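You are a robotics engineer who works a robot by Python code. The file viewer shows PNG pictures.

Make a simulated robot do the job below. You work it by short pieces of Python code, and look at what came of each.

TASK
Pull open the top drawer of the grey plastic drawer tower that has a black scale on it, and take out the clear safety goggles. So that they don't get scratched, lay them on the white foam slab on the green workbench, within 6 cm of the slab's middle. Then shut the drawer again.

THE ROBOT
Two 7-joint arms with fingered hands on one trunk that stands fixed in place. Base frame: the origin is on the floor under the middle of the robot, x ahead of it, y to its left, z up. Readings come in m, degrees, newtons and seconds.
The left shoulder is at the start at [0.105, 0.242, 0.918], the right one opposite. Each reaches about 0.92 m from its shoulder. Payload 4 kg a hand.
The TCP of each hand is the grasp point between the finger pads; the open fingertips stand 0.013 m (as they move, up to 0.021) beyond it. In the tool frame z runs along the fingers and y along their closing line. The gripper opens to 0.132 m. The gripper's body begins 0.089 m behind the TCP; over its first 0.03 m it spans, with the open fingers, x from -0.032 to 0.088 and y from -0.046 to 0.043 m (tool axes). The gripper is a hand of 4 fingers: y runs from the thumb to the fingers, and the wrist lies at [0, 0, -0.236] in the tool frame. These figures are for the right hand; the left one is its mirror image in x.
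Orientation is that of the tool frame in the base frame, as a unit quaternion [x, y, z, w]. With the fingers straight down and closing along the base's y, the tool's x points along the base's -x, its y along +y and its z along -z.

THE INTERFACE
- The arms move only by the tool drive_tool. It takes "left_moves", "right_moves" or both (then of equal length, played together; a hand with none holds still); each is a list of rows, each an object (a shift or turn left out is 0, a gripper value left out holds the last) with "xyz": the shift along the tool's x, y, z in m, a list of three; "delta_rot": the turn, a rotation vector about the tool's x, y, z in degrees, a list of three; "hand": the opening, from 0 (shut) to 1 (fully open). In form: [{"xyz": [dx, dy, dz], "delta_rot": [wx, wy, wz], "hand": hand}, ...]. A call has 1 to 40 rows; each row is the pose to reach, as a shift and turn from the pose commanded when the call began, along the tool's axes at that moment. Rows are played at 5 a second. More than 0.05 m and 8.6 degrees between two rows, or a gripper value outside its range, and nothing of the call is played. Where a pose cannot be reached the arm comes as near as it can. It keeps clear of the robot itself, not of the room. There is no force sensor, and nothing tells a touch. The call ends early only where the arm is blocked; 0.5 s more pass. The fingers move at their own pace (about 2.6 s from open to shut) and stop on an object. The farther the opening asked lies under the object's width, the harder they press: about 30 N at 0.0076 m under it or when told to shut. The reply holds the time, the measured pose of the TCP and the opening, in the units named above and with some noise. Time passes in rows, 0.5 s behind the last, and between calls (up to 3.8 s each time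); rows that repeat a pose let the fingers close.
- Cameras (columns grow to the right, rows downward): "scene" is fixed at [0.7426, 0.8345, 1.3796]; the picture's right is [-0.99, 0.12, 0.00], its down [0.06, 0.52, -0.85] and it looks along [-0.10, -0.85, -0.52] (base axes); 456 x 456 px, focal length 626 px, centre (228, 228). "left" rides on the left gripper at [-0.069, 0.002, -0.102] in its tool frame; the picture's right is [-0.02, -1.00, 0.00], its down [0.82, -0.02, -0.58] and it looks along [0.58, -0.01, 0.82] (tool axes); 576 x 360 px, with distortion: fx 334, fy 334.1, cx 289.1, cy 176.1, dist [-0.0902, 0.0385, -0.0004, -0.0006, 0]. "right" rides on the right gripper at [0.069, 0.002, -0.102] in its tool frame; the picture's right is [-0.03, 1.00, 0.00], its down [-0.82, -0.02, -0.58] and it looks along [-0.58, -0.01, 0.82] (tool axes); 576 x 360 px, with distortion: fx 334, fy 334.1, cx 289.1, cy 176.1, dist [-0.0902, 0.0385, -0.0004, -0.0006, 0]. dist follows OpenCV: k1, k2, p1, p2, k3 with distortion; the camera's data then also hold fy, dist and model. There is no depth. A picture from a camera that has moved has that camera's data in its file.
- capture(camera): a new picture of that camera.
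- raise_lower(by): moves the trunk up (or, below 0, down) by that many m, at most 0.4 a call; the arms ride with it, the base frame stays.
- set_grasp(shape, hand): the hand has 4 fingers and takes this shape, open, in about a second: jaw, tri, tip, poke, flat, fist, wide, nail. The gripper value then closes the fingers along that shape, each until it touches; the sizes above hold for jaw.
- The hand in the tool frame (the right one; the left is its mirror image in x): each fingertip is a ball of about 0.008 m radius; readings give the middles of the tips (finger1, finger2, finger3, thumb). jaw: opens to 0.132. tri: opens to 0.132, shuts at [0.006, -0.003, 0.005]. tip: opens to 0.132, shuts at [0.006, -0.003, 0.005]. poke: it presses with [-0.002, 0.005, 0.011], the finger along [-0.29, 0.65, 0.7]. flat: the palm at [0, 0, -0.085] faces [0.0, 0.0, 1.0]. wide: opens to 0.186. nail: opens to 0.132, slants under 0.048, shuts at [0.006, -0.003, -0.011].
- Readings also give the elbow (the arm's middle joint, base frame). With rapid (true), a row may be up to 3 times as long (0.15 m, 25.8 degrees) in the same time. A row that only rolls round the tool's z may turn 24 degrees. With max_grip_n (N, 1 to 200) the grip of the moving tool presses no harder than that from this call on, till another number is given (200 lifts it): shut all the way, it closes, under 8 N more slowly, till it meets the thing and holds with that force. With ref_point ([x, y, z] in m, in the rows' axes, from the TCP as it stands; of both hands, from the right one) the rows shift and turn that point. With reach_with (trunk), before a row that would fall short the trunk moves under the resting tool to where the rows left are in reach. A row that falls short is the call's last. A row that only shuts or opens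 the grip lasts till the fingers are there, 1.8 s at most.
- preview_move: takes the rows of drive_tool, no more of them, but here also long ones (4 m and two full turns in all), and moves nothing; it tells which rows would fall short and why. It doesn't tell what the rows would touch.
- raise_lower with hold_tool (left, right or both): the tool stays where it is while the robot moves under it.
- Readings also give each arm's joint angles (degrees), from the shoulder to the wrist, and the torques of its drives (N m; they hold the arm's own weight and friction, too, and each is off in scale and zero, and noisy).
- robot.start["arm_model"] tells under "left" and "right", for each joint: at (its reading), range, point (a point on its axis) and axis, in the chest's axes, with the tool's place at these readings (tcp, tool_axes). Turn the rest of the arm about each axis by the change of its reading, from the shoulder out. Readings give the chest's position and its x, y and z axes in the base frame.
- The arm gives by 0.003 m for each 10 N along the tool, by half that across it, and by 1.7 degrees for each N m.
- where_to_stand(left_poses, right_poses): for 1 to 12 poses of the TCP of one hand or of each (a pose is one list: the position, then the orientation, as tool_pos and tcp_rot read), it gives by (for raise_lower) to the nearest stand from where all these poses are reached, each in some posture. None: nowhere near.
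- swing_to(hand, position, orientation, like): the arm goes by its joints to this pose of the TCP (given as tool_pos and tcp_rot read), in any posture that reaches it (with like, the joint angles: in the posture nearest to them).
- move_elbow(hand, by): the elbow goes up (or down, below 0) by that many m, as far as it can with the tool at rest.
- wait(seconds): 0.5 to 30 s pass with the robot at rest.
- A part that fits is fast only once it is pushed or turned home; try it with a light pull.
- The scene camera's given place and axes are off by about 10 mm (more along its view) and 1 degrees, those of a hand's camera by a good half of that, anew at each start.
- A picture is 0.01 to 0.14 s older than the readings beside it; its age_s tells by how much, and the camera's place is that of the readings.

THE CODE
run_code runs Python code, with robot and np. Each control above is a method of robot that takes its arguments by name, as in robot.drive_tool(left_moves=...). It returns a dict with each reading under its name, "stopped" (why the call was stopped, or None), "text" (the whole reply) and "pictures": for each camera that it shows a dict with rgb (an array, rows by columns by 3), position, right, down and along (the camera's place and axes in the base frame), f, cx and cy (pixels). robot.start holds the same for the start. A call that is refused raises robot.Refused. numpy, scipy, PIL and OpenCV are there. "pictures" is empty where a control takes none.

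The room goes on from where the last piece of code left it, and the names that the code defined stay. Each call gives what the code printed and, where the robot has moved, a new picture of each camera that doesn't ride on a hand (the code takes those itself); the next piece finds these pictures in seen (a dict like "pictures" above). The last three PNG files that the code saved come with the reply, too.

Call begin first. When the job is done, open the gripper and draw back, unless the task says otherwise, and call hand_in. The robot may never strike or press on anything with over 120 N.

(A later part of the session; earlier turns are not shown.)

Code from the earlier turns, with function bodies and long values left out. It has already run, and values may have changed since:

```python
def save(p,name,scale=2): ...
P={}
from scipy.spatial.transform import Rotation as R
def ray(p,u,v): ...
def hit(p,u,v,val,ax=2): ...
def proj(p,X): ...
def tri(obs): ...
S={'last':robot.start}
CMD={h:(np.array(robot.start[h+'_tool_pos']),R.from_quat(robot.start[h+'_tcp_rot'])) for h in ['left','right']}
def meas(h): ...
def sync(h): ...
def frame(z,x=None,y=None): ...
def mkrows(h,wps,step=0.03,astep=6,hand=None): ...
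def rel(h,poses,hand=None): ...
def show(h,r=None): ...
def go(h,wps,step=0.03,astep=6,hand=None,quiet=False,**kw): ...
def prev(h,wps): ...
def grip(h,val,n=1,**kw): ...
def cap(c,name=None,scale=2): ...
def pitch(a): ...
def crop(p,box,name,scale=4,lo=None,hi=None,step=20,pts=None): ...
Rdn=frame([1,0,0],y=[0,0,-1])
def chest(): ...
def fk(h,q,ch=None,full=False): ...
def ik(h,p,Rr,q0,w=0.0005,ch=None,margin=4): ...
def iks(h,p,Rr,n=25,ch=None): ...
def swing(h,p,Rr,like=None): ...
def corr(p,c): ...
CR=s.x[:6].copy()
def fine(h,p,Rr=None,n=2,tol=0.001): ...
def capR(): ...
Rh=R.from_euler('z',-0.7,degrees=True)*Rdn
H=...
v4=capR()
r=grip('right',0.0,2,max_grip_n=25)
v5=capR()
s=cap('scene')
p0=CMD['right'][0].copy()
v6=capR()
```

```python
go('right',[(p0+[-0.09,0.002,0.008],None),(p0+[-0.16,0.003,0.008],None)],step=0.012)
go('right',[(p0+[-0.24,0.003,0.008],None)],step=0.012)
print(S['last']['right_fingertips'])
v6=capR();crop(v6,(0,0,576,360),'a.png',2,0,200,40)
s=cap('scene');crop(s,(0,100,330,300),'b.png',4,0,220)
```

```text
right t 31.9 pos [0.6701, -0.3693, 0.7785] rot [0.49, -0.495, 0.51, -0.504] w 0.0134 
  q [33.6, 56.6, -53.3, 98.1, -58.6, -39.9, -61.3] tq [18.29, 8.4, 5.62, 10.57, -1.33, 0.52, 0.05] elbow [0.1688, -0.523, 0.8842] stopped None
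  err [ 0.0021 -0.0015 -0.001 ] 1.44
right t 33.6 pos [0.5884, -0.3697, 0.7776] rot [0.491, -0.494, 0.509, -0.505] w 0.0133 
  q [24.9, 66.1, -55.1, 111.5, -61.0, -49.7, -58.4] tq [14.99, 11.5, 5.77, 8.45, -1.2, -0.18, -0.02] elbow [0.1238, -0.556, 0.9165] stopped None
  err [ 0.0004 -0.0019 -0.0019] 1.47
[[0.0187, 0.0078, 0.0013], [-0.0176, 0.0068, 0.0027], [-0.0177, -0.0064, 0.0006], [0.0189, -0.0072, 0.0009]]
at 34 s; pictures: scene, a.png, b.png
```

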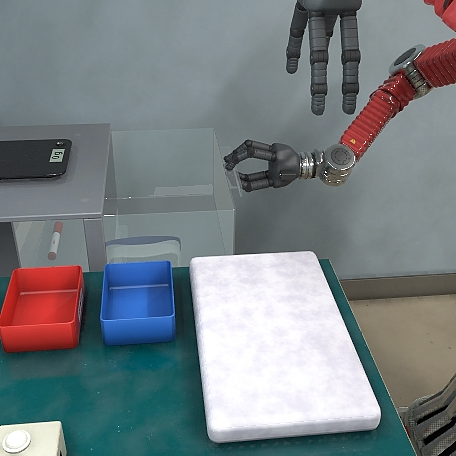

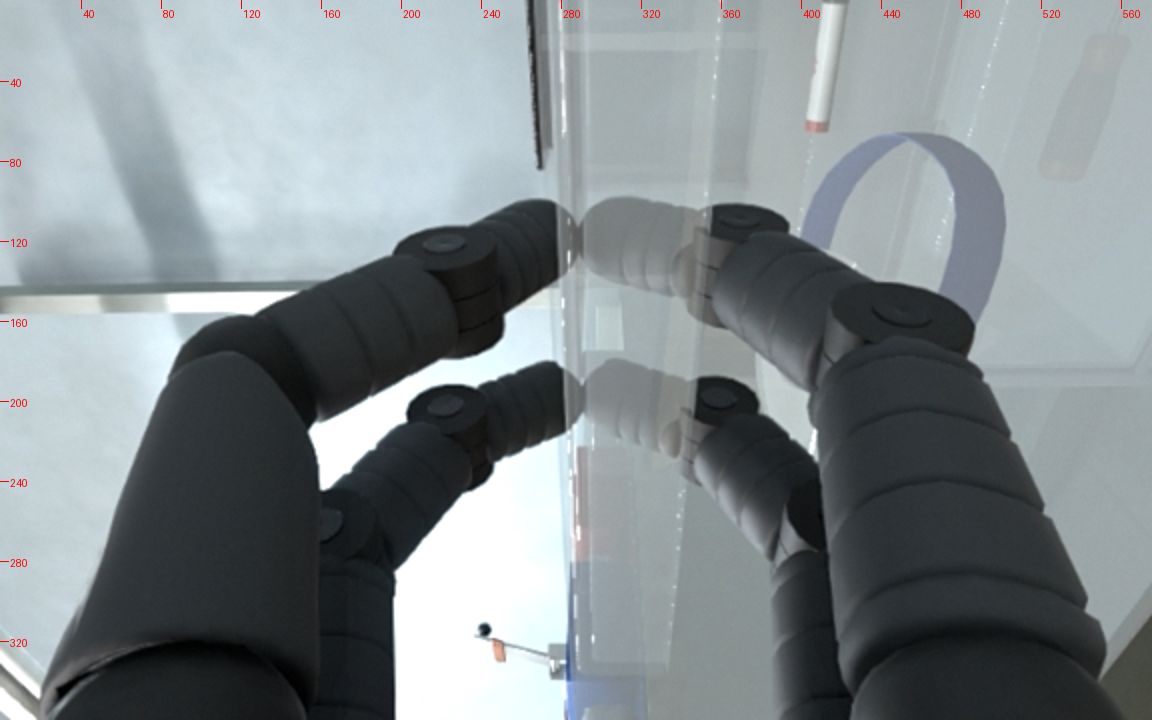

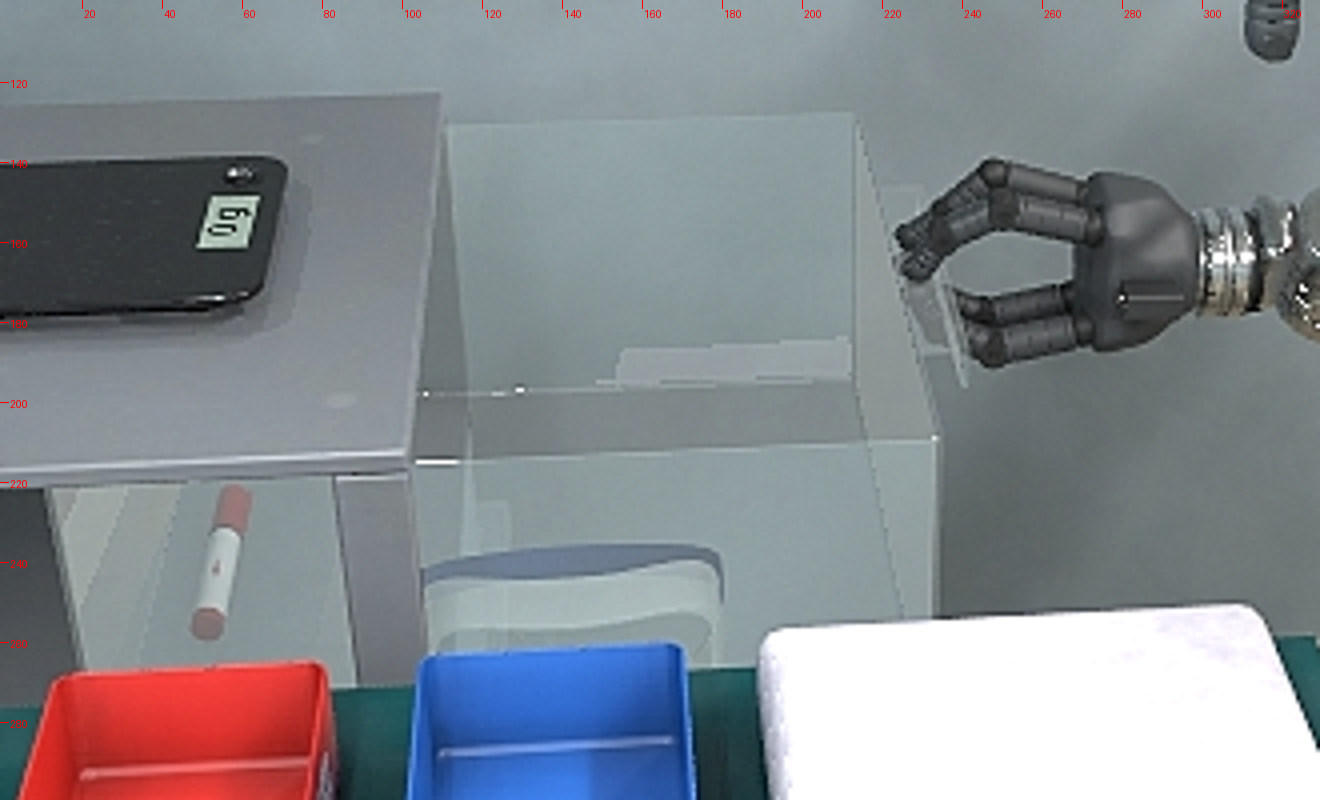

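```python
for d in (0.252,0.264,0.276,0.288):
    go('right',[(p0+[-d,0.003,0.008],None)],step=0.006)
    e=meas('right')[0]-CMD['right'][0]
    if e[0]>0.0045: print('resistance');break
s=cap('scene');crop(s,(0,100,330,300),'b.png',4,0,220)
```

```text
right t 34.6 pos [0.576, -0.37, 0.7779] rot [0.49, -0.495, 0.51, -0.505] w 0.0133 
  q [23.5, 67.2, -55.2, 113.1, -61.8, -51.2, -57.8] tq [12.11, 12.01, 5.08, 8.6, -1.22, 0.02, 0.03] elbow [0.1193, -0.5592, 0.9212] stopped None
  err [ 0.     -0.0022 -0.0016] 1.51
right t 35.6 pos [0.5662, -0.3701, 0.7793] rot [0.491, -0.494, 0.509, -0.505] w 0.0133 
  q [22.1, 68.5, -55.4, 114.8, -62.3, -52.7, -57.6] tq [12.56, 11.99, 5.3, 9.93, -1.71, 0.19, 0.09] elbow [0.1105, -0.5635, 0.9254] stopped None
  err [ 0.0022 -0.0023 -0.0002] 1.47
right t 36.4 pos [0.5534, -0.3694, 0.779] rot [0.491, -0.494, 0.51, -0.505] w 0.0134 
  q [20.7, 69.5, -55.6, 116.2, -63.2, -54.0, -56.9] tq [10.86, 13.04, 4.9, 9.0, -1.29, -0.13, 0.07] elbow [0.109, -0.5663, 0.9294] stopped None
  err [ 0.0014 -0.0016 -0.0005] 1.51
right t 37.2 pos [0.5426, -0.3705, 0.779] rot [0.491, -0.494, 0.51, -0.505] w 0.0134 
  q [19.2, 70.6, -55.8, 117.6, -64.0, -55.5, -56.4] tq [9.0, 12.37, 4.33, 9.21, -1.2, 0.2, -0.01] elbow [0.1044, -0.5704, 0.9349] stopped None
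  err [ 0.0026 -0.0027 -0.0005] 1.51
at 37 s; pictures: scene, b.png
```

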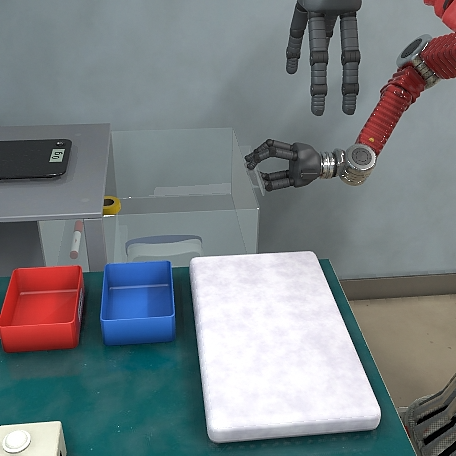

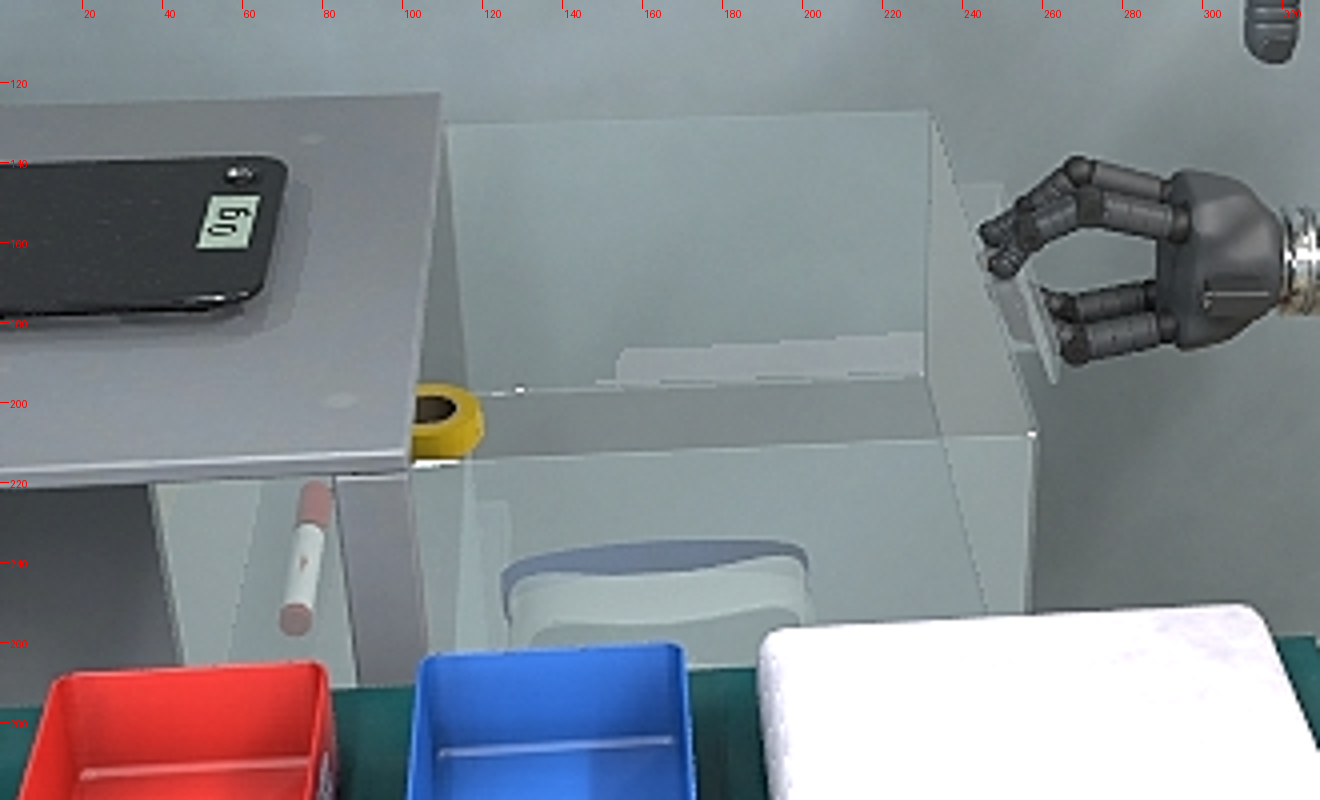

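```python
r=grip('right',0.5,2);print(r['right_fingertips'])
sync('right')
go('right',[([0.54,-0.37,0.772],Rh),([0.485,-0.37,0.772],Rh)],step=0.012)
go('right',[([0.48,-0.40,0.86],Rh),([0.55,-0.40,0.93],Rh)],step=0.03)
s=cap('scene');crop(s,(0,100,330,300),'b.png',4,0,220)
print(S['last']['text'])
```

```text
right t 39.9 pos [0.5391, -0.3679, 0.7784] rot [-0.5, 0.501, -0.5, 0.498] w 0.065 
  q [19.4, 71.7, -55.9, 119.2, -61.3, -54.9, -58.0] tq [12.02, 14.27, 5.79, 4.61, -0.9, -0.89, 0.07] elbow [0.1024, -0.573, 0.9403] stopped None
[[0.0182, 0.0398, 0.0052], [-0.0179, 0.0385, 0.005], [-0.0179, -0.0397, 0.0049], [0.0189, -0.041, 0.0044]]
right t 41.6 pos [0.4863, -0.3676, 0.7722] rot [0.496, -0.501, 0.505, -0.498] w 0.0657 
  q [12.5, 75.7, -57.8, 124.2, -67.1, -62.5, -54.8] tq [7.91, 13.86, 4.15, 5.05, -0.77, -0.87, 0.05] elbow [0.0791, -0.5798, 0.9608] stopped None
  err [0.0013 0.0024 0.0002] 0.36
right t 43.7 pos [0.5504, -0.401, 0.93] rot [0.496, -0.501, 0.505, -0.498] w 0.0657 
  q [22.7, 90.7, -43.1, 133.1, -39.3, -51.0, -61.9] tq [10.08, 14.64, 5.48, 2.01, -0.68, -0.54, 0.02] elbow [0.0856, -0.5987, 1.0577] stopped None
  err [ 0.0004 -0.001   0.    ] 0.36
time_s: 43.7
left_tool_pos: [0.537, 0.0877, 1.1181]
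left_tcp_rot: [0.0, 1.0, -0.001, 0.0]
left_grip_width: 0.1319
left_shape: jaw
left_fingertips: [[-0.0181, 0.0737, 0.005], [0.0184, 0.0742, 0.0058], [0.0178, -0.0743, 0.0051], [-0.0181, -0.075, 0.0053]]
left_joint angles: [121.4, 19.5, -76.1, 75.4, -73.2, 115.2, -27.7]
left_joint torques: [21.93, -3.07, 4.2, -2.06, -0.01, 0.41, -0.33]
left_elbow: [0.3732, 0.3319, 1.2076]
right_tool_pos: [0.5504, -0.401, 0.93]
right_tcp_rot: [0.496, -0.501, 0.505, -0.498]
right_grip_width: 0.0657
right_shape: jaw
right_fingertips: [[0.0177, 0.04, 0.0038], [-0.0177, 0.0412, 0.0043], [-0.018, -0.041, 0.005], [0.0189, -0.041, 0.0044]]
right_joint angles: [22.7, 90.7, -43.1, 133.1, -39.3, -51.0, -61.9]
right_joint torques: [10.08, 14.64, 5.48, 2.01, -0.68, -0.54, 0.02]
right_elbow: [0.0856, -0.5987, 1.0577]
right joints allow a turn about the tool's z of: [230.0, -110.0]
trunk travel left (down, up): [-0.3, 0.455]
chest position: [0.0411, -0.0012, 1.0731]
chest axes: [[0.9879, 0.0, -0.155], [0.0, 1.0, 0.0001], [0.155, 0.0, 0.9879]]
at 44 s; pictures: scene, b.png
```

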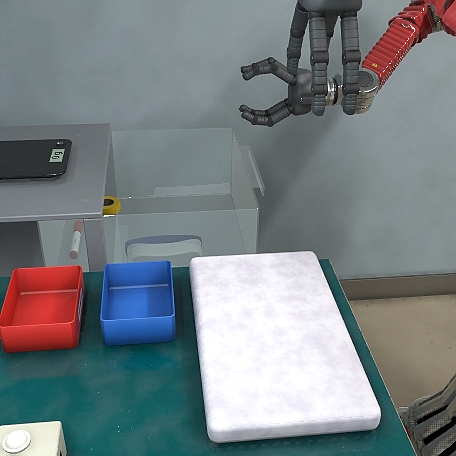

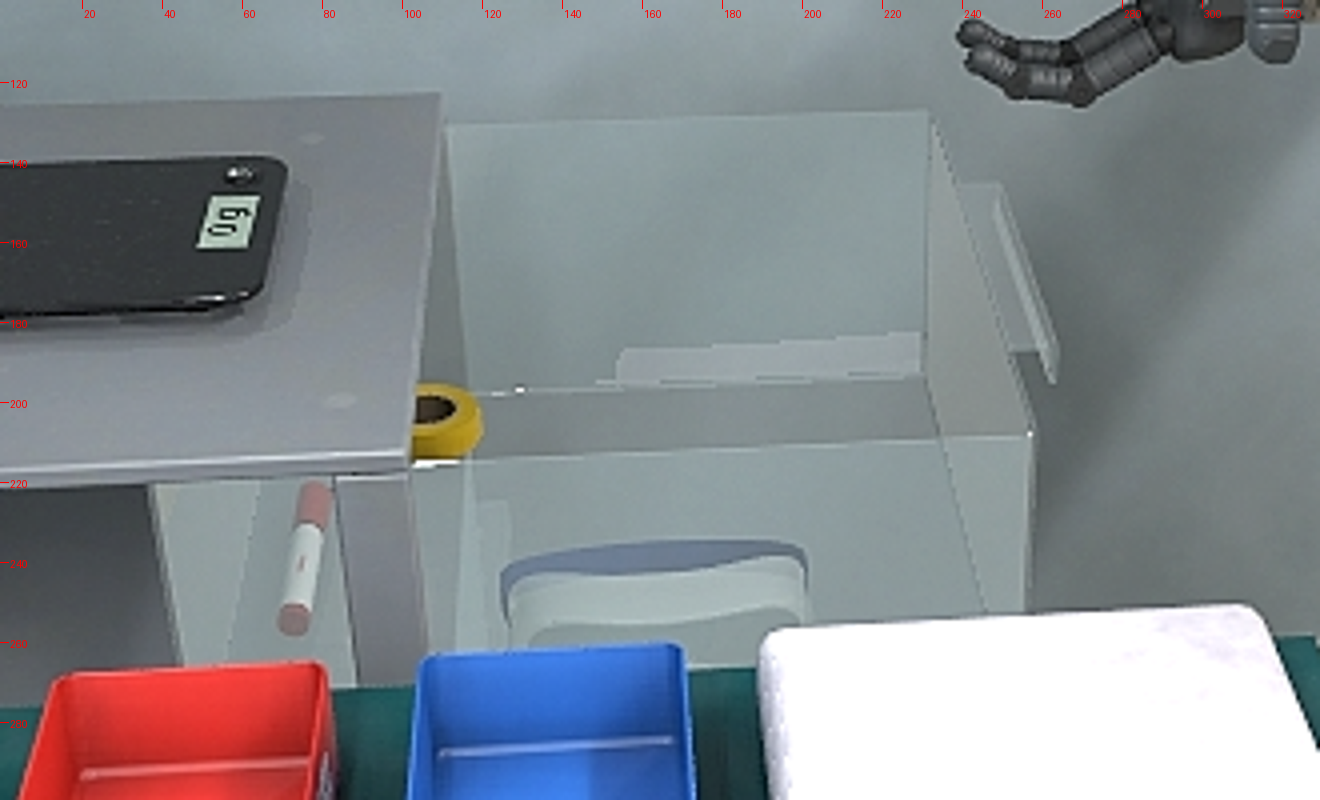

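```python
sync('left')
prev('left',[([0.45,0.30,1.15],None),([0.38,0.48,1.15],None)])
ch0=(np.array(robot.start['chest position']),np.array(robot.start['chest axes']).T)
for nm,ch in (('low',ch0),('now',chest())):
  for lab,p,Rr in [('grasp',[0.735,-0.25,0.655],pitch(0)),('grasp10',[0.735,-0.25,0.655],pitch(10)),('lift',[0.72,-0.26,0.90],pitch(0)),('lift10',[0.72,-0.26,0.90],pitch(10)),('slab',[0.60,0.17,0.84],pitch(0)),('slab yaw45',[0.60,0.17,0.84],R.from_euler('z',45,degrees=True)*pitch(10))]:
    print(nm,lab)
    for m,q,el in iks('right',p,Rr,n=10,ch=ch)[:3]: print('  ',round(m),q.round(),el.round(2))
```

```text
left hand would fall short: row 5 (row 5: joint 1, 6 at its end (1 is at the shoulder); short by 0.055 m and 0.0 degrees; another posture of the arm reaches the last pose; with reach_with the robot looks for a place from which the rows are in reach)
left fingertips at the last pose, as now bent (base frame): [[0.397, 0.554, 1.148], [0.361, 0.554, 1.148], [0.361, 0.406, 1.148], [0.397, 0.406, 1.148]]
low grasp
   11 [  91.   22.  -51.   56. -123.  104.  113.] [ 0.43 -0.35  0.83]
   10 [  90.   22.  -49.   56.   55. -105.  -67.] [ 0.43 -0.35  0.82]
   4 [ 125.  -19.  135.   56. -127.  -69. -113.] [ 0.44 -0.15  0.99]
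low grasp10
   13 [  83.   26.  -44.   71. -130.  102.  117.] [ 0.41 -0.38  0.79]
   12 [  82.   25.  -41.   71.   47. -103.  -64.] [ 0.41 -0.37  0.78]
   4 [  75.   14.  -20.   71. -155.  111.  105.] [ 0.41 -0.32  0.74]
low lift
   6 [ 139.  -17.  119.   45. -123.  -98. -112.] [ 0.41 -0.16  1.08]
   4 [ 126.   23.  -82.   45.   91. -111.  -67.] [ 0.43 -0.35  1.02]
   4 [ 146.   15. -143.   45.  -37.   91.  103.] [ 0.4  -0.32  1.1 ]
low lift10
   9 [ 152.   23. -138.   63.  -48.   78.  112.] [ 0.37 -0.36  1.13]
   4 [ 117.   29.  -64.   63.   76. -111.  -59.] [ 0.42 -0.39  0.98]
   4 [ 152.  -19.  139.   63. -136.  -77. -114.] [ 0.37 -0.15  1.13]
low slab
   4 [127. -19. -90.  40. -75.  98. 151.] [ 0.41 -0.1   1.02]
   4 [127. -19. -90.  40. 105. -98. -29.] [ 0.41 -0.1   1.02]
low slab yaw45
   13 [132. -10. -96.  59. -70.  84. 113.] [ 0.42 -0.15  1.04]
   12 [121. -11. -78.  59. -90.  95. 115.] [ 0.44 -0.15  0.99]
   12 [120. -11. -77.  59.  89. -96. -65.] [ 0.44 -0.15  0.99]
now grasp
now grasp10
   38 [  74.   18.  -61.   40. -124.   74.  109.] [ 0.38 -0.32  0.94]
   35 [ 68.  13. -39.  40.  36. -80. -77.] [ 0.37 -0.3   0.91]
   7 [  93.  -16.  122.   40. -109.  -55. -112.] [ 0.4  -0.17  1.02]
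now lift
   10 [ 118.   14. -137.   38.  -45.   82.  102.] [ 0.4  -0.31  1.16]
   10 [  95.   17.  -58.   38. -117.  105.  106.] [ 0.41 -0.32  1.06]
   9 [  94.   16.  -54.   38.   59. -106.  -75.] [ 0.41 -0.32  1.06]
now lift10
   12 [  87.   24.  -50.   59. -124.  103.  114.] [ 0.39 -0.37  1.02]
   11 [  86.   23.  -48.   59.   54. -104.  -67.] [ 0.39 -0.36  1.02]
   4 [ 127.   20. -143.   59.  -47.   63.  111.] [ 0.37 -0.34  1.21]
now slab
now slab yaw45
   10 [ 94. -13. -80.  51.  76. -86. -72.] [ 0.4  -0.14  1.05]
   10 [ 106.  -13. -104.   51.  -78.   73.  108.] [ 0.4  -0.13  1.11]
at 44 s; pictures: scene
```

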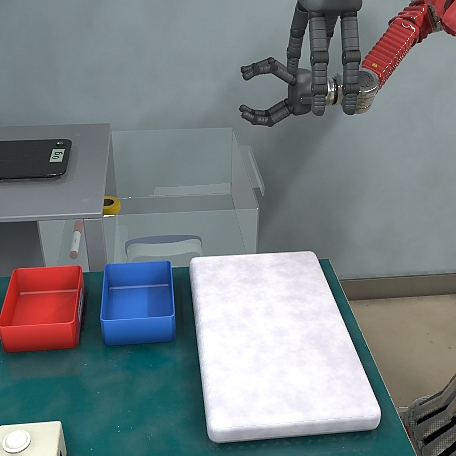

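```python
prev('left',[([0.55,0.15,1.15],pitch(35)),([0.50,0.48,1.15],None)])
def pitchB(a):
    a=np.radians(a); return frame([np.sin(a),0,-np.cos(a)],y=[0,-1,0])
qn=np.array(S['last']['right_joint angles'])
for lab,p,Rr in [('topview',[0.72,-0.28,0.88],pitchB(35)),('A',[0.66,-0.28,0.95],pitch(15)),('grasp15',[0.735,-0.25,0.655],pitch(15)),('lift15',[0.72,-0.26,0.90],pitch(15)),('slab',[0.60,0.17,0.84],R.from_euler('z',35,degrees=True)*pitch(15))]:
    print(lab)
    for m,q,el in iks('right',p,Rr,n=14)[:5]: print('  ',round(m),q.round(),el.round(2))
prev('right',[([0.62,-0.35,0.97],frame([1,0,-1],y=[0,0,-1])),([0.72,-0.28,0.90],pitchB(35))])
```

```text
every row is in reach
left fingertips at the last pose, as now bent (base frame): [[0.516, 0.554, 1.159], [0.487, 0.554, 1.139], [0.487, 0.406, 1.138], [0.516, 0.406, 1.159]]
topview
   51 [ 103.   47.  -96.   90. -113.   63.  -40.] [ 0.32 -0.48  1.09]
   48 [ 105.   46.  -99.   90. -112.   61.  -39.] [ 0.32 -0.48  1.1 ]
   45 [ 108.   46. -102.   90. -111.   60.  -39.] [ 0.32 -0.48  1.11]
   40 [  84.   45.  -68.   90. -124.   75.  -47.] [ 0.33 -0.47  1.02]
   36 [  79.   43.  -60.   90. -128.   79.  -50.] [ 0.33 -0.46  0.99]
A
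   24 [106.  43. -83.  83. -96.  91. 129.] [ 0.34 -0.46  1.11]
   8 [-58. 138.  71.  83. -82.  77. 129.] [ 0.32 -0.46  1.17]
   5 [  84.   35.  -46.   83.   61. -110.  -57.] [ 0.36 -0.43  1.01]
   5 [  84.   35.  -46.   83. -119.  110.  123.] [ 0.36 -0.43  1.01]
   5 [-48. 142.  54.  83. -71.  68. 127.] [ 0.32 -0.44  1.22]
grasp15
   48 [  83.   25.  -92.   50. -104.   61.  120.] [ 0.38 -0.36  0.98]
   47 [ 77.  24. -78.  50.  66. -66. -63.] [ 0.37 -0.36  0.95]
   35 [ 62.  14. -32.  50.  30. -80. -76.] [ 0.35 -0.31  0.88]
   34 [  69.   21.  -57.   50. -130.   73.  113.] [ 0.36 -0.35  0.92]
   10 [  61.   12.  -28.   50. -154.   81.  102.] [ 0.35 -0.31  0.88]
lift15
   30 [ 101.   33.  -83.   67. -100.   85.  123.] [ 0.37 -0.41  1.08]
   22 [ 93.  31. -67.  67.  69. -93. -59.] [ 0.38 -0.4   1.05]
   13 [  83.   26.  -46.   67. -127.  102.  116.] [ 0.38 -0.38  1.  ]
   12 [  82.   25.  -44.   67.   50. -103.  -65.] [ 0.38 -0.37  1.  ]
   4 [ 129.  -19.  143.   67. -128.  -56. -119.] [ 0.37 -0.15  1.22]
slab
   14 [101.  -9. -95.  60. -94.  74. 125.] [ 0.4  -0.16  1.08]
   12 [ 87. -11. -72.  60.  62. -89. -59.] [ 0.4  -0.15  1.01]
   8 [ 118.  -15. -123.   60.  -61.   56.  121.] [ 0.38 -0.13  1.17]
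right hand would fall short: row 7, 8 (row 7: joint 3, 7 at its end (1 is at the shoulder); short by 0.03 m and 18.0 degrees; another posture of the arm reaches the last pose; with reach_with the robot looks for a place from which the rows are in reach)
right fingertips at the last pose, as now bent (base frame): [[0.738, -0.321, 0.909], [0.708, -0.322, 0.888], [0.709, -0.24, 0.888], [0.739, -0.24, 0.909]]
at 44 s; pictures: scene
```

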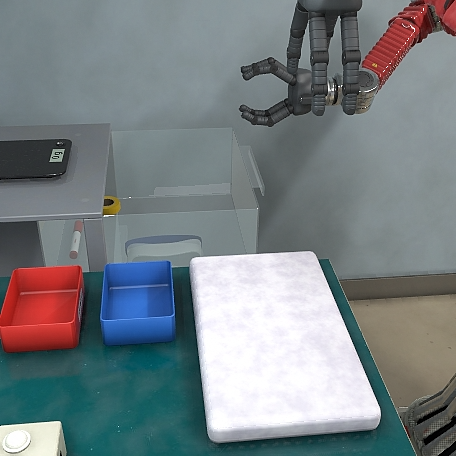

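```python
go('left',[([0.64,0.15,1.13],pitch(35))])
l1=cap('left');crop(l1,(0,0,576,360),'a.png',2,0,255,40)
go('left',[([0.50,0.48,1.15],None)])
swing('right',[0.70,-0.28,0.94],pitchB(35),[103,47,-96,90,-113,63,-40])
grip('right',1.0)
g1=capR();crop(g1,(0,0,576,360),'b.png',2,0,220,40)
```

```text
left t 46.1 pos [0.6377, 0.1505, 1.1304] rot [-0.001, 0.954, 0.002, 0.3] w 0.1319 
  q [125.9, 33.4, -85.8, 91.7, -96.7, 90.1, -31.9] tq [20.78, -5.13, 5.11, -2.76, -0.58, 0.2, -0.32] elbow [0.3382, 0.4142, 1.215] stopped None
  err [-0.0023  0.0005  0.0004] 0.27
left t 49.0 pos [0.4957, 0.4807, 1.151] rot [0.0, 0.953, 0.0, 0.302] w 0.1319 
  q [133.5, 79.1, -80.9, 103.1, -88.1, 98.4, -65.8] tq [9.97, -12.34, 3.85, -1.25, -0.45, -0.02, -0.21] elbow [0.1342, 0.584, 1.1327] stopped None
  err [-0.0043  0.0007  0.001 ] 0.17
right t 53.2 pos [0.7013, -0.2806, 0.9387] rot [0.954, 0.002, 0.3, -0.002] w 0.0658 
  q [107.0, 49.1, -90.9, 94.0, -109.8, 70.3, -41.7] tq [24.66, -2.41, 6.47, -1.28, -0.46, -0.67, 0.03] elbow [0.3139, -0.4903, 1.1048] stopped None
right t 54.7 pos [0.7013, -0.2801, 0.9386] rot [0.954, 0.002, 0.3, -0.002] w 0.132 
  q [106.9, 49.1, -90.9, 94.0, -109.8, 70.3, -41.7] tq [25.28, -1.58, 6.45, -0.93, -0.43, -0.61, 0.06] elbow [0.3139, -0.4903, 1.1048] stopped None
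at 55 s; pictures: scene, a.png, b.png
```

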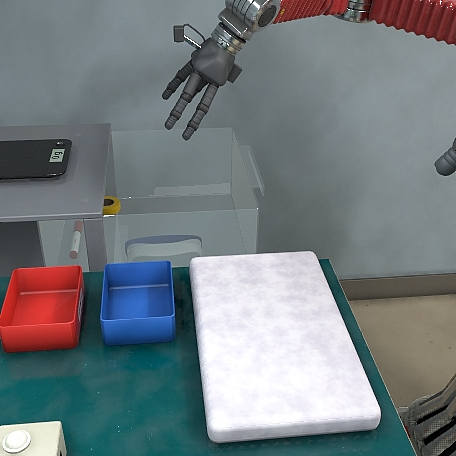

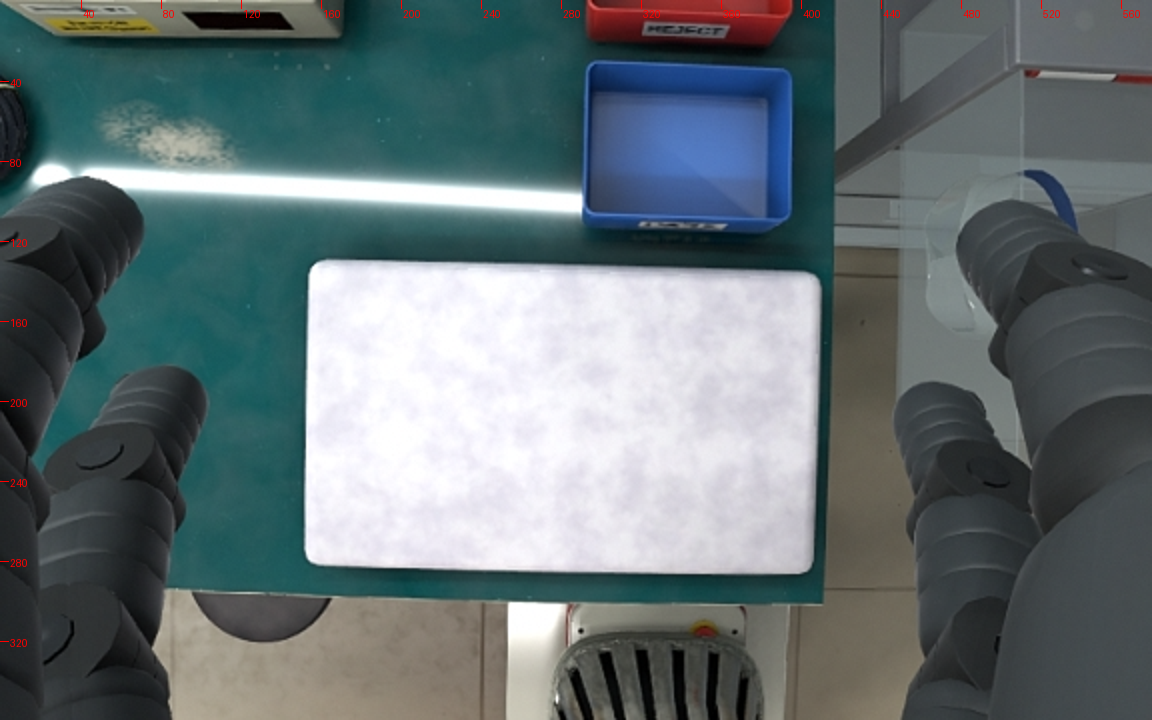

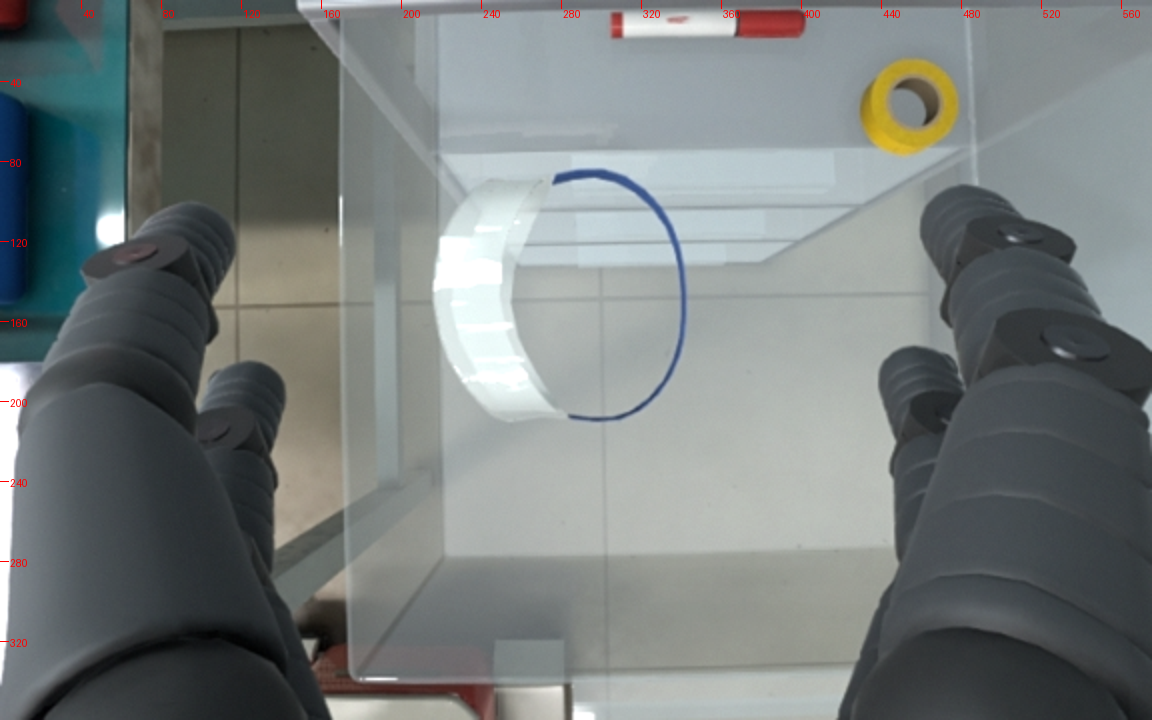

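```python
go('right',[([0.72,-0.255,0.84],None)])
g2=capR();crop(g2,(140,20,440,300),'a.png',4,60,235,20)
go('right',[([0.72,-0.38,0.84],None)])
g3=capR();crop(g3,(60,20,360,300),'b.png',4,60,235,20)
crop(g1,(160,60,360,230),'c.png',6,60,235,20)
for uv in [(154,130),(411,135),(406,287),(152,283)]: print(hit(l1,*uv,0.79))
print(tri([(l1,411,302),(P['left'],415.5,123.5)]),tri([(l1,407,287),(P['left'],414,106)]))
```

```text
right t 56.1 pos [0.7194, -0.2561, 0.8398] rot [0.954, 0.002, 0.3, -0.002] w 0.1321 
  q [97.2, 44.3, -94.1, 89.8, -118.6, 61.5, -36.4] tq [26.37, 0.23, 6.57, 0.22, -0.45, -0.6, 0.08] elbow [0.3309, -0.4672, 1.0645] stopped None
  err [-0.0006 -0.0011 -0.0002] 0.0
right t 57.6 pos [0.7166, -0.3795, 0.8403] rot [0.953, 0.002, 0.301, -0.001] w 0.1321 
  q [95.8, 55.6, -91.9, 85.4, -111.2, 55.8, -53.5] tq [24.26, -0.47, 6.53, 0.28, -0.38, -0.54, 0.09] elbow [0.2824, -0.5172, 1.0611] stopped None
  err [-0.0034  0.0005  0.0003] 0.18
[0.6928 0.3371 0.79  ]
[ 0.6938 -0.0247  0.79  ]
[ 0.4775 -0.0238  0.79  ]
[0.4768 0.3372 0.79  ]
(array([ 0.4103, -0.0827,  0.6702]), [0.0032, 0.0032]) (array([ 0.4486, -0.0618,  0.7019]), [0.0029, 0.0029])
at 58 s; pictures: scene, a.png, b.png, c.png
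```

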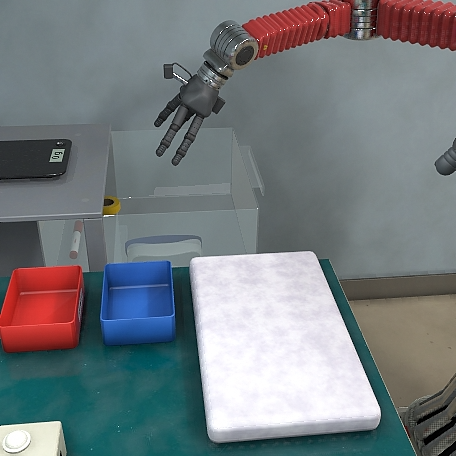

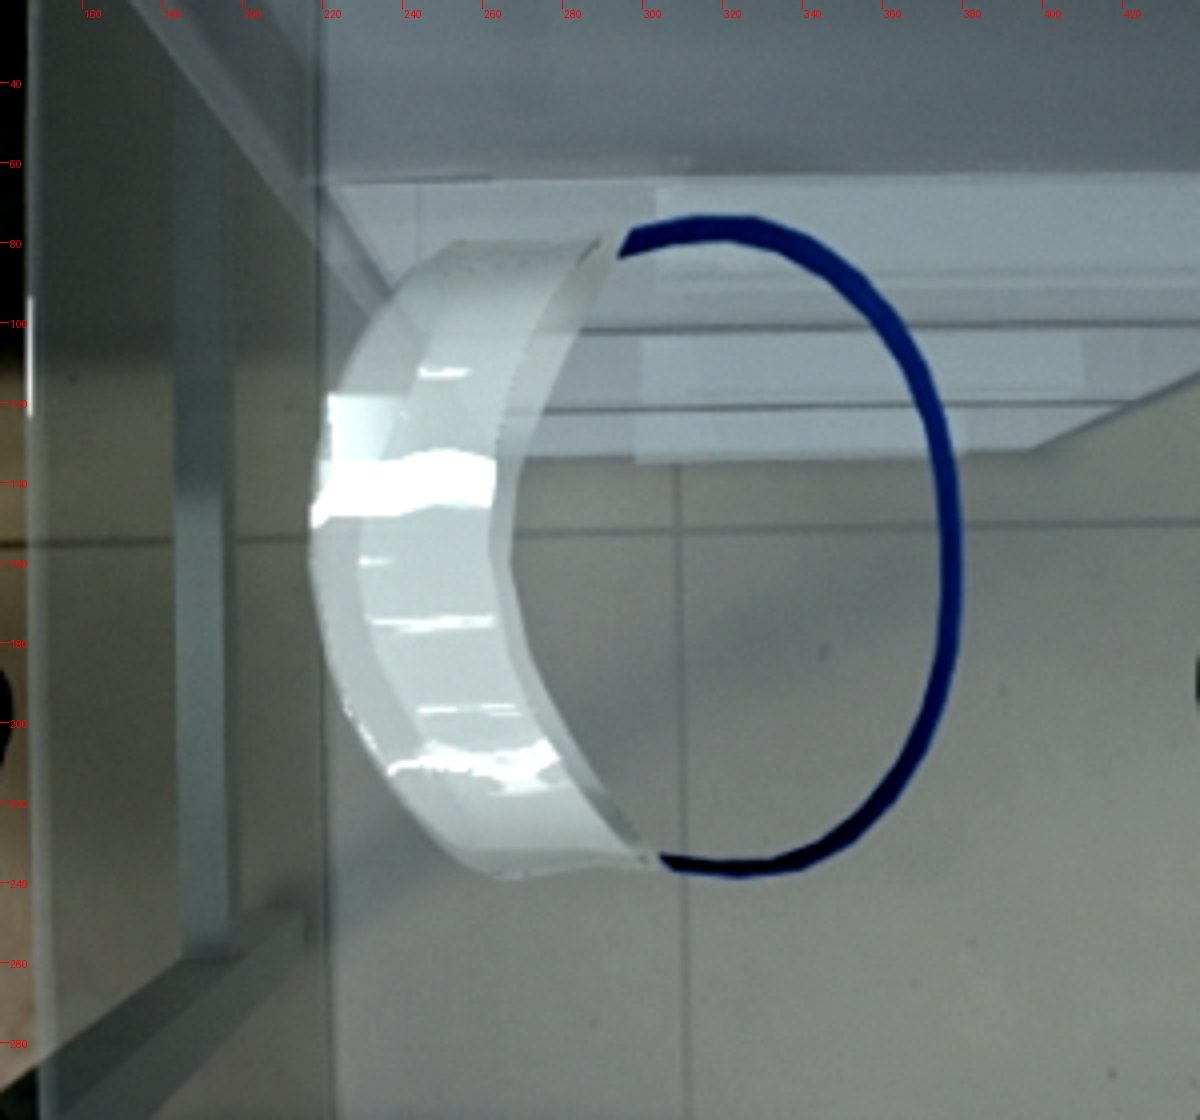

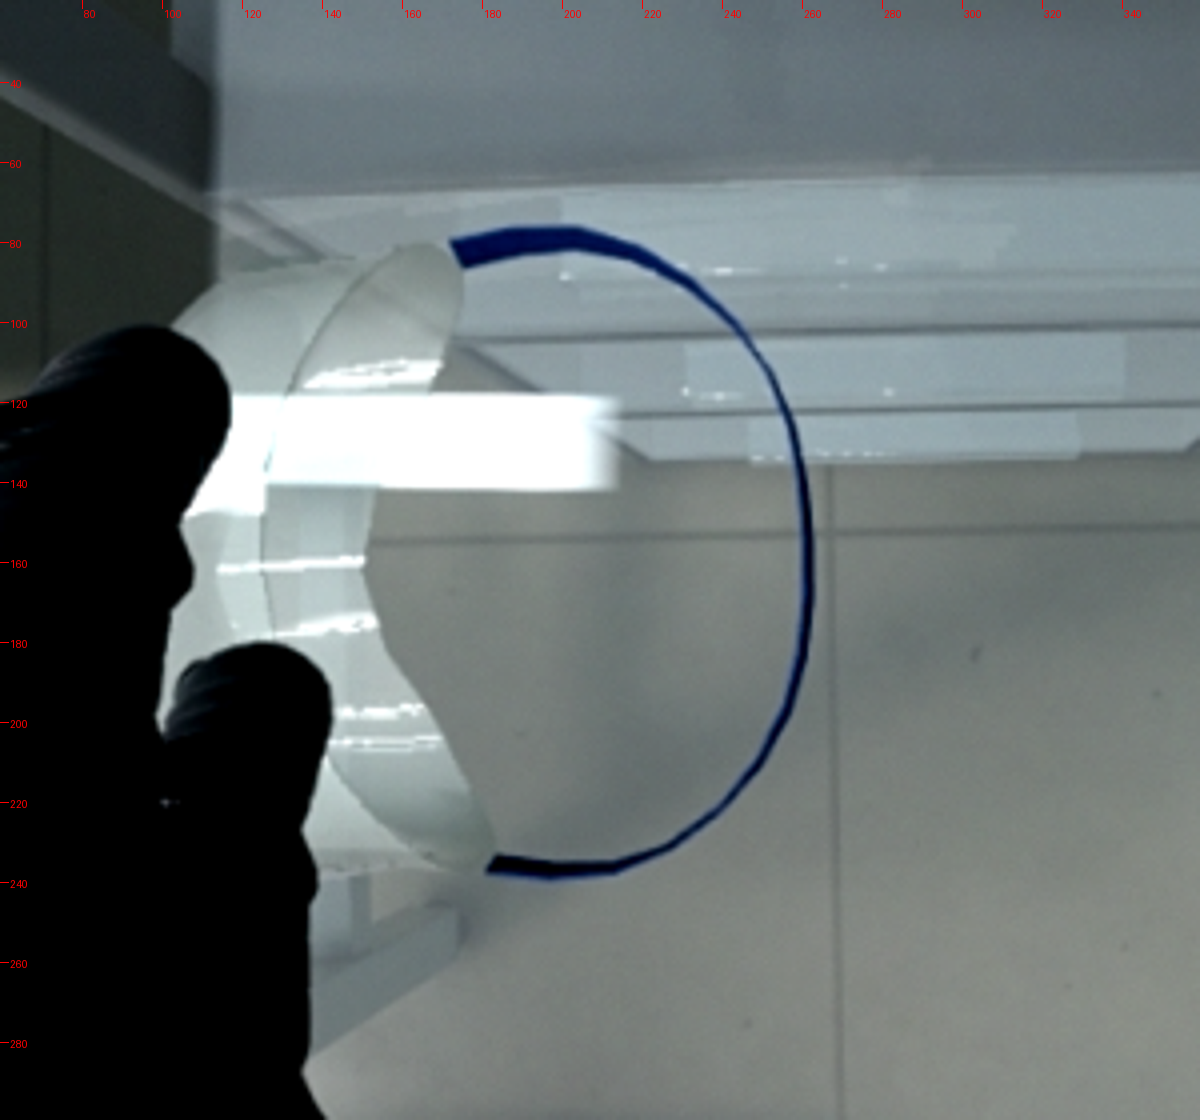

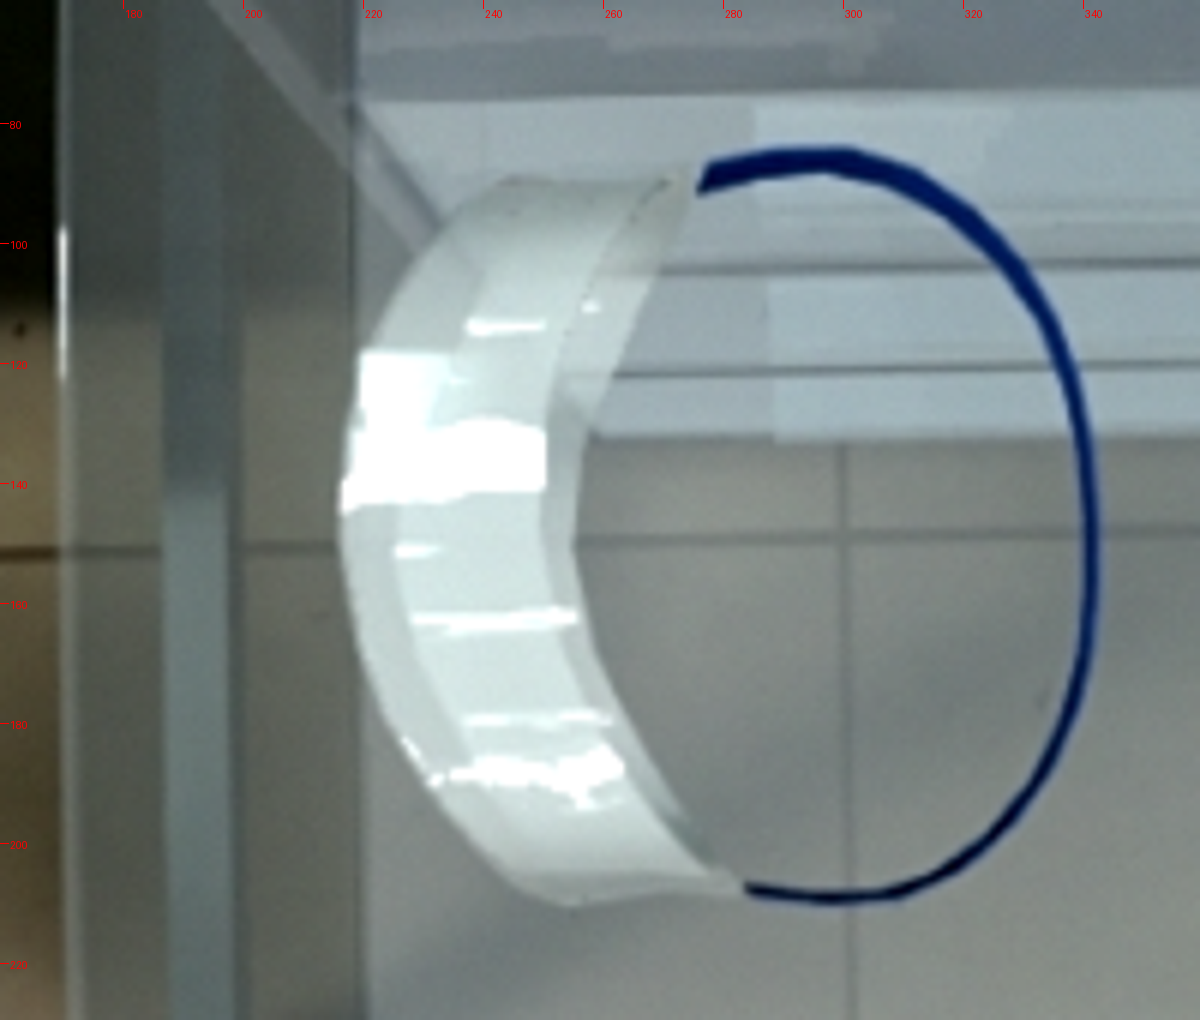

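```python
print('top rear mid',tri([(g2,262,157),(g3,125,158),(g1,249.7,148)]))
print('strap far top',tri([(g2,297.5,76.5),(g3,172,79.5),(g1,277.7,86.5)]))
print('strap far bot',tri([(g2,294,84),(g3,175.5,86.5),(g1,275.7,92)]))
print('strap near top',tri([(g2,307,236.5),(g3,181,237.5),(g1,284.5,208.5)]))
print('strap back',tri([(g2,380,160),(g3,261,161),(g1,342.5,150)]))
print('top front mid',tri([(g2,216.7,157),(g1,216,148)]), hit(g2,216.7,157,0.68),hit(g1,216,148,0.68))
print('wall top',tri([(g2,147,108),(g1,170,110)]),hit(g2,147,108,0.788),hit(g1,170,110,0.788),hit(g1,175,335,0.788))
print('wall bottom',hit(g2,220,150,0.608),hit(g3,113,60,0.608),hit(g1,219,150,0.608),hit(g1,221,278,0.608))
print('frame',hit(g1,149,3,0.80))
for uv in [(254,79),(232,102),(222,122),(217,150),(217,160),(221,185),(237,212),(258,237),(300,236),(275,203),(265,180),(262,157),(264,125),(275,95)]: print(uv,hit(g2,*uv,0.678))
```

```text
top rear mid (array([ 0.733 , -0.2296,  0.6771]), [0.0008, 0.0014, 0.0018])
strap far top (array([ 0.8131, -0.263 ,  0.6479]), [0.0009, 0.0005, 0.0011])
strap far bot (array([ 0.8114, -0.2595,  0.6281]), [0.0008, 0.0007, 0.0011])
strap near top (array([ 0.6564, -0.2689,  0.6445]), [0.0005, 0.0002, 0.0007])
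strap back (array([ 0.7316, -0.348 ,  0.6219]), [0.0006, 0.0005, 0.0006])
top front mid (array([ 0.7385, -0.1752,  0.615 ]), [0.0008, 0.0008]) [ 0.7338 -0.1891  0.68  ] [ 0.7322 -0.191   0.68  ]
wall top (array([ 0.7505, -0.1837,  0.809 ]), [0.0005, 0.0005]) [ 0.7547 -0.1744  0.788 ] [ 0.7557 -0.1759  0.788 ] [ 0.5598 -0.1756  0.788 ]
wall bottom [ 0.7465 -0.1765  0.608 ] [ 0.8511 -0.1796  0.608 ] [ 0.7363 -0.1786  0.608 ] [ 0.5568 -0.1774  0.608 ]
frame [ 0.8454 -0.1621  0.8   ]
(254, 79) [ 0.8027 -0.2229  0.678 ]
(232, 102) [ 0.7825 -0.203   0.678 ]
(222, 122) [ 0.7649 -0.1938  0.678 ]
(217, 150) [ 0.7402 -0.189   0.678 ]
(217, 160) [ 0.7313 -0.1889  0.678 ]
(221, 185) [ 0.7092 -0.192   0.678 ]
(237, 212) [ 0.6851 -0.2058  0.678 ]
(258, 237) [ 0.6627 -0.2239  0.678 ]
(300, 236) [ 0.663  -0.2609  0.678 ]
(275, 203) [ 0.6924 -0.2395  0.678 ]
(265, 180) [ 0.7128 -0.2311  0.678 ]
(262, 157) [ 0.7331 -0.2288  0.678 ]
(264, 125) [ 0.7613 -0.2311  0.678 ]
(275, 95) [ 0.7878 -0.2413  0.678 ]
at 58 s; pictures: none, as the robot has not moved
```

```python
Rg=pitchB(15)
prev('right',[([0.72,-0.348,0.84],Rg),([0.732,-0.348,0.625],None),([0.732,-0.42,0.625],None)])
go('right',[([0.72,-0.348,0.84],Rg),([0.72,-0.348,0.74],None)])
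g4=capR();crop(g4,(0,0,576,360),'a.png',2,0,220,20)
crop(g4,(100,0,400,240),'b.png',4,40,235,20)
```

```text
every row is in reach
right fingertips at the last pose, as now bent (base frame): [[0.749, -0.494, 0.627], [0.714, -0.494, 0.617], [0.715, -0.346, 0.617], [0.751, -0.347, 0.627]]
right t 60.2 pos [0.72, -0.3482, 0.7429] rot [0.991, -0.001, 0.131, 0.002] w 0.1321 
  q [91.8, 39.4, -94.7, 62.0, -97.0, 65.6, -65.2] tq [29.51, 0.16, 5.51, -0.62, -0.08, -0.26, 0.01] elbow [0.3508, -0.441, 1.0355] stopped None
  err [ 0.     -0.0002  0.0029] 0.26
at 60 s; pictures: scene, a.png, b.png
```

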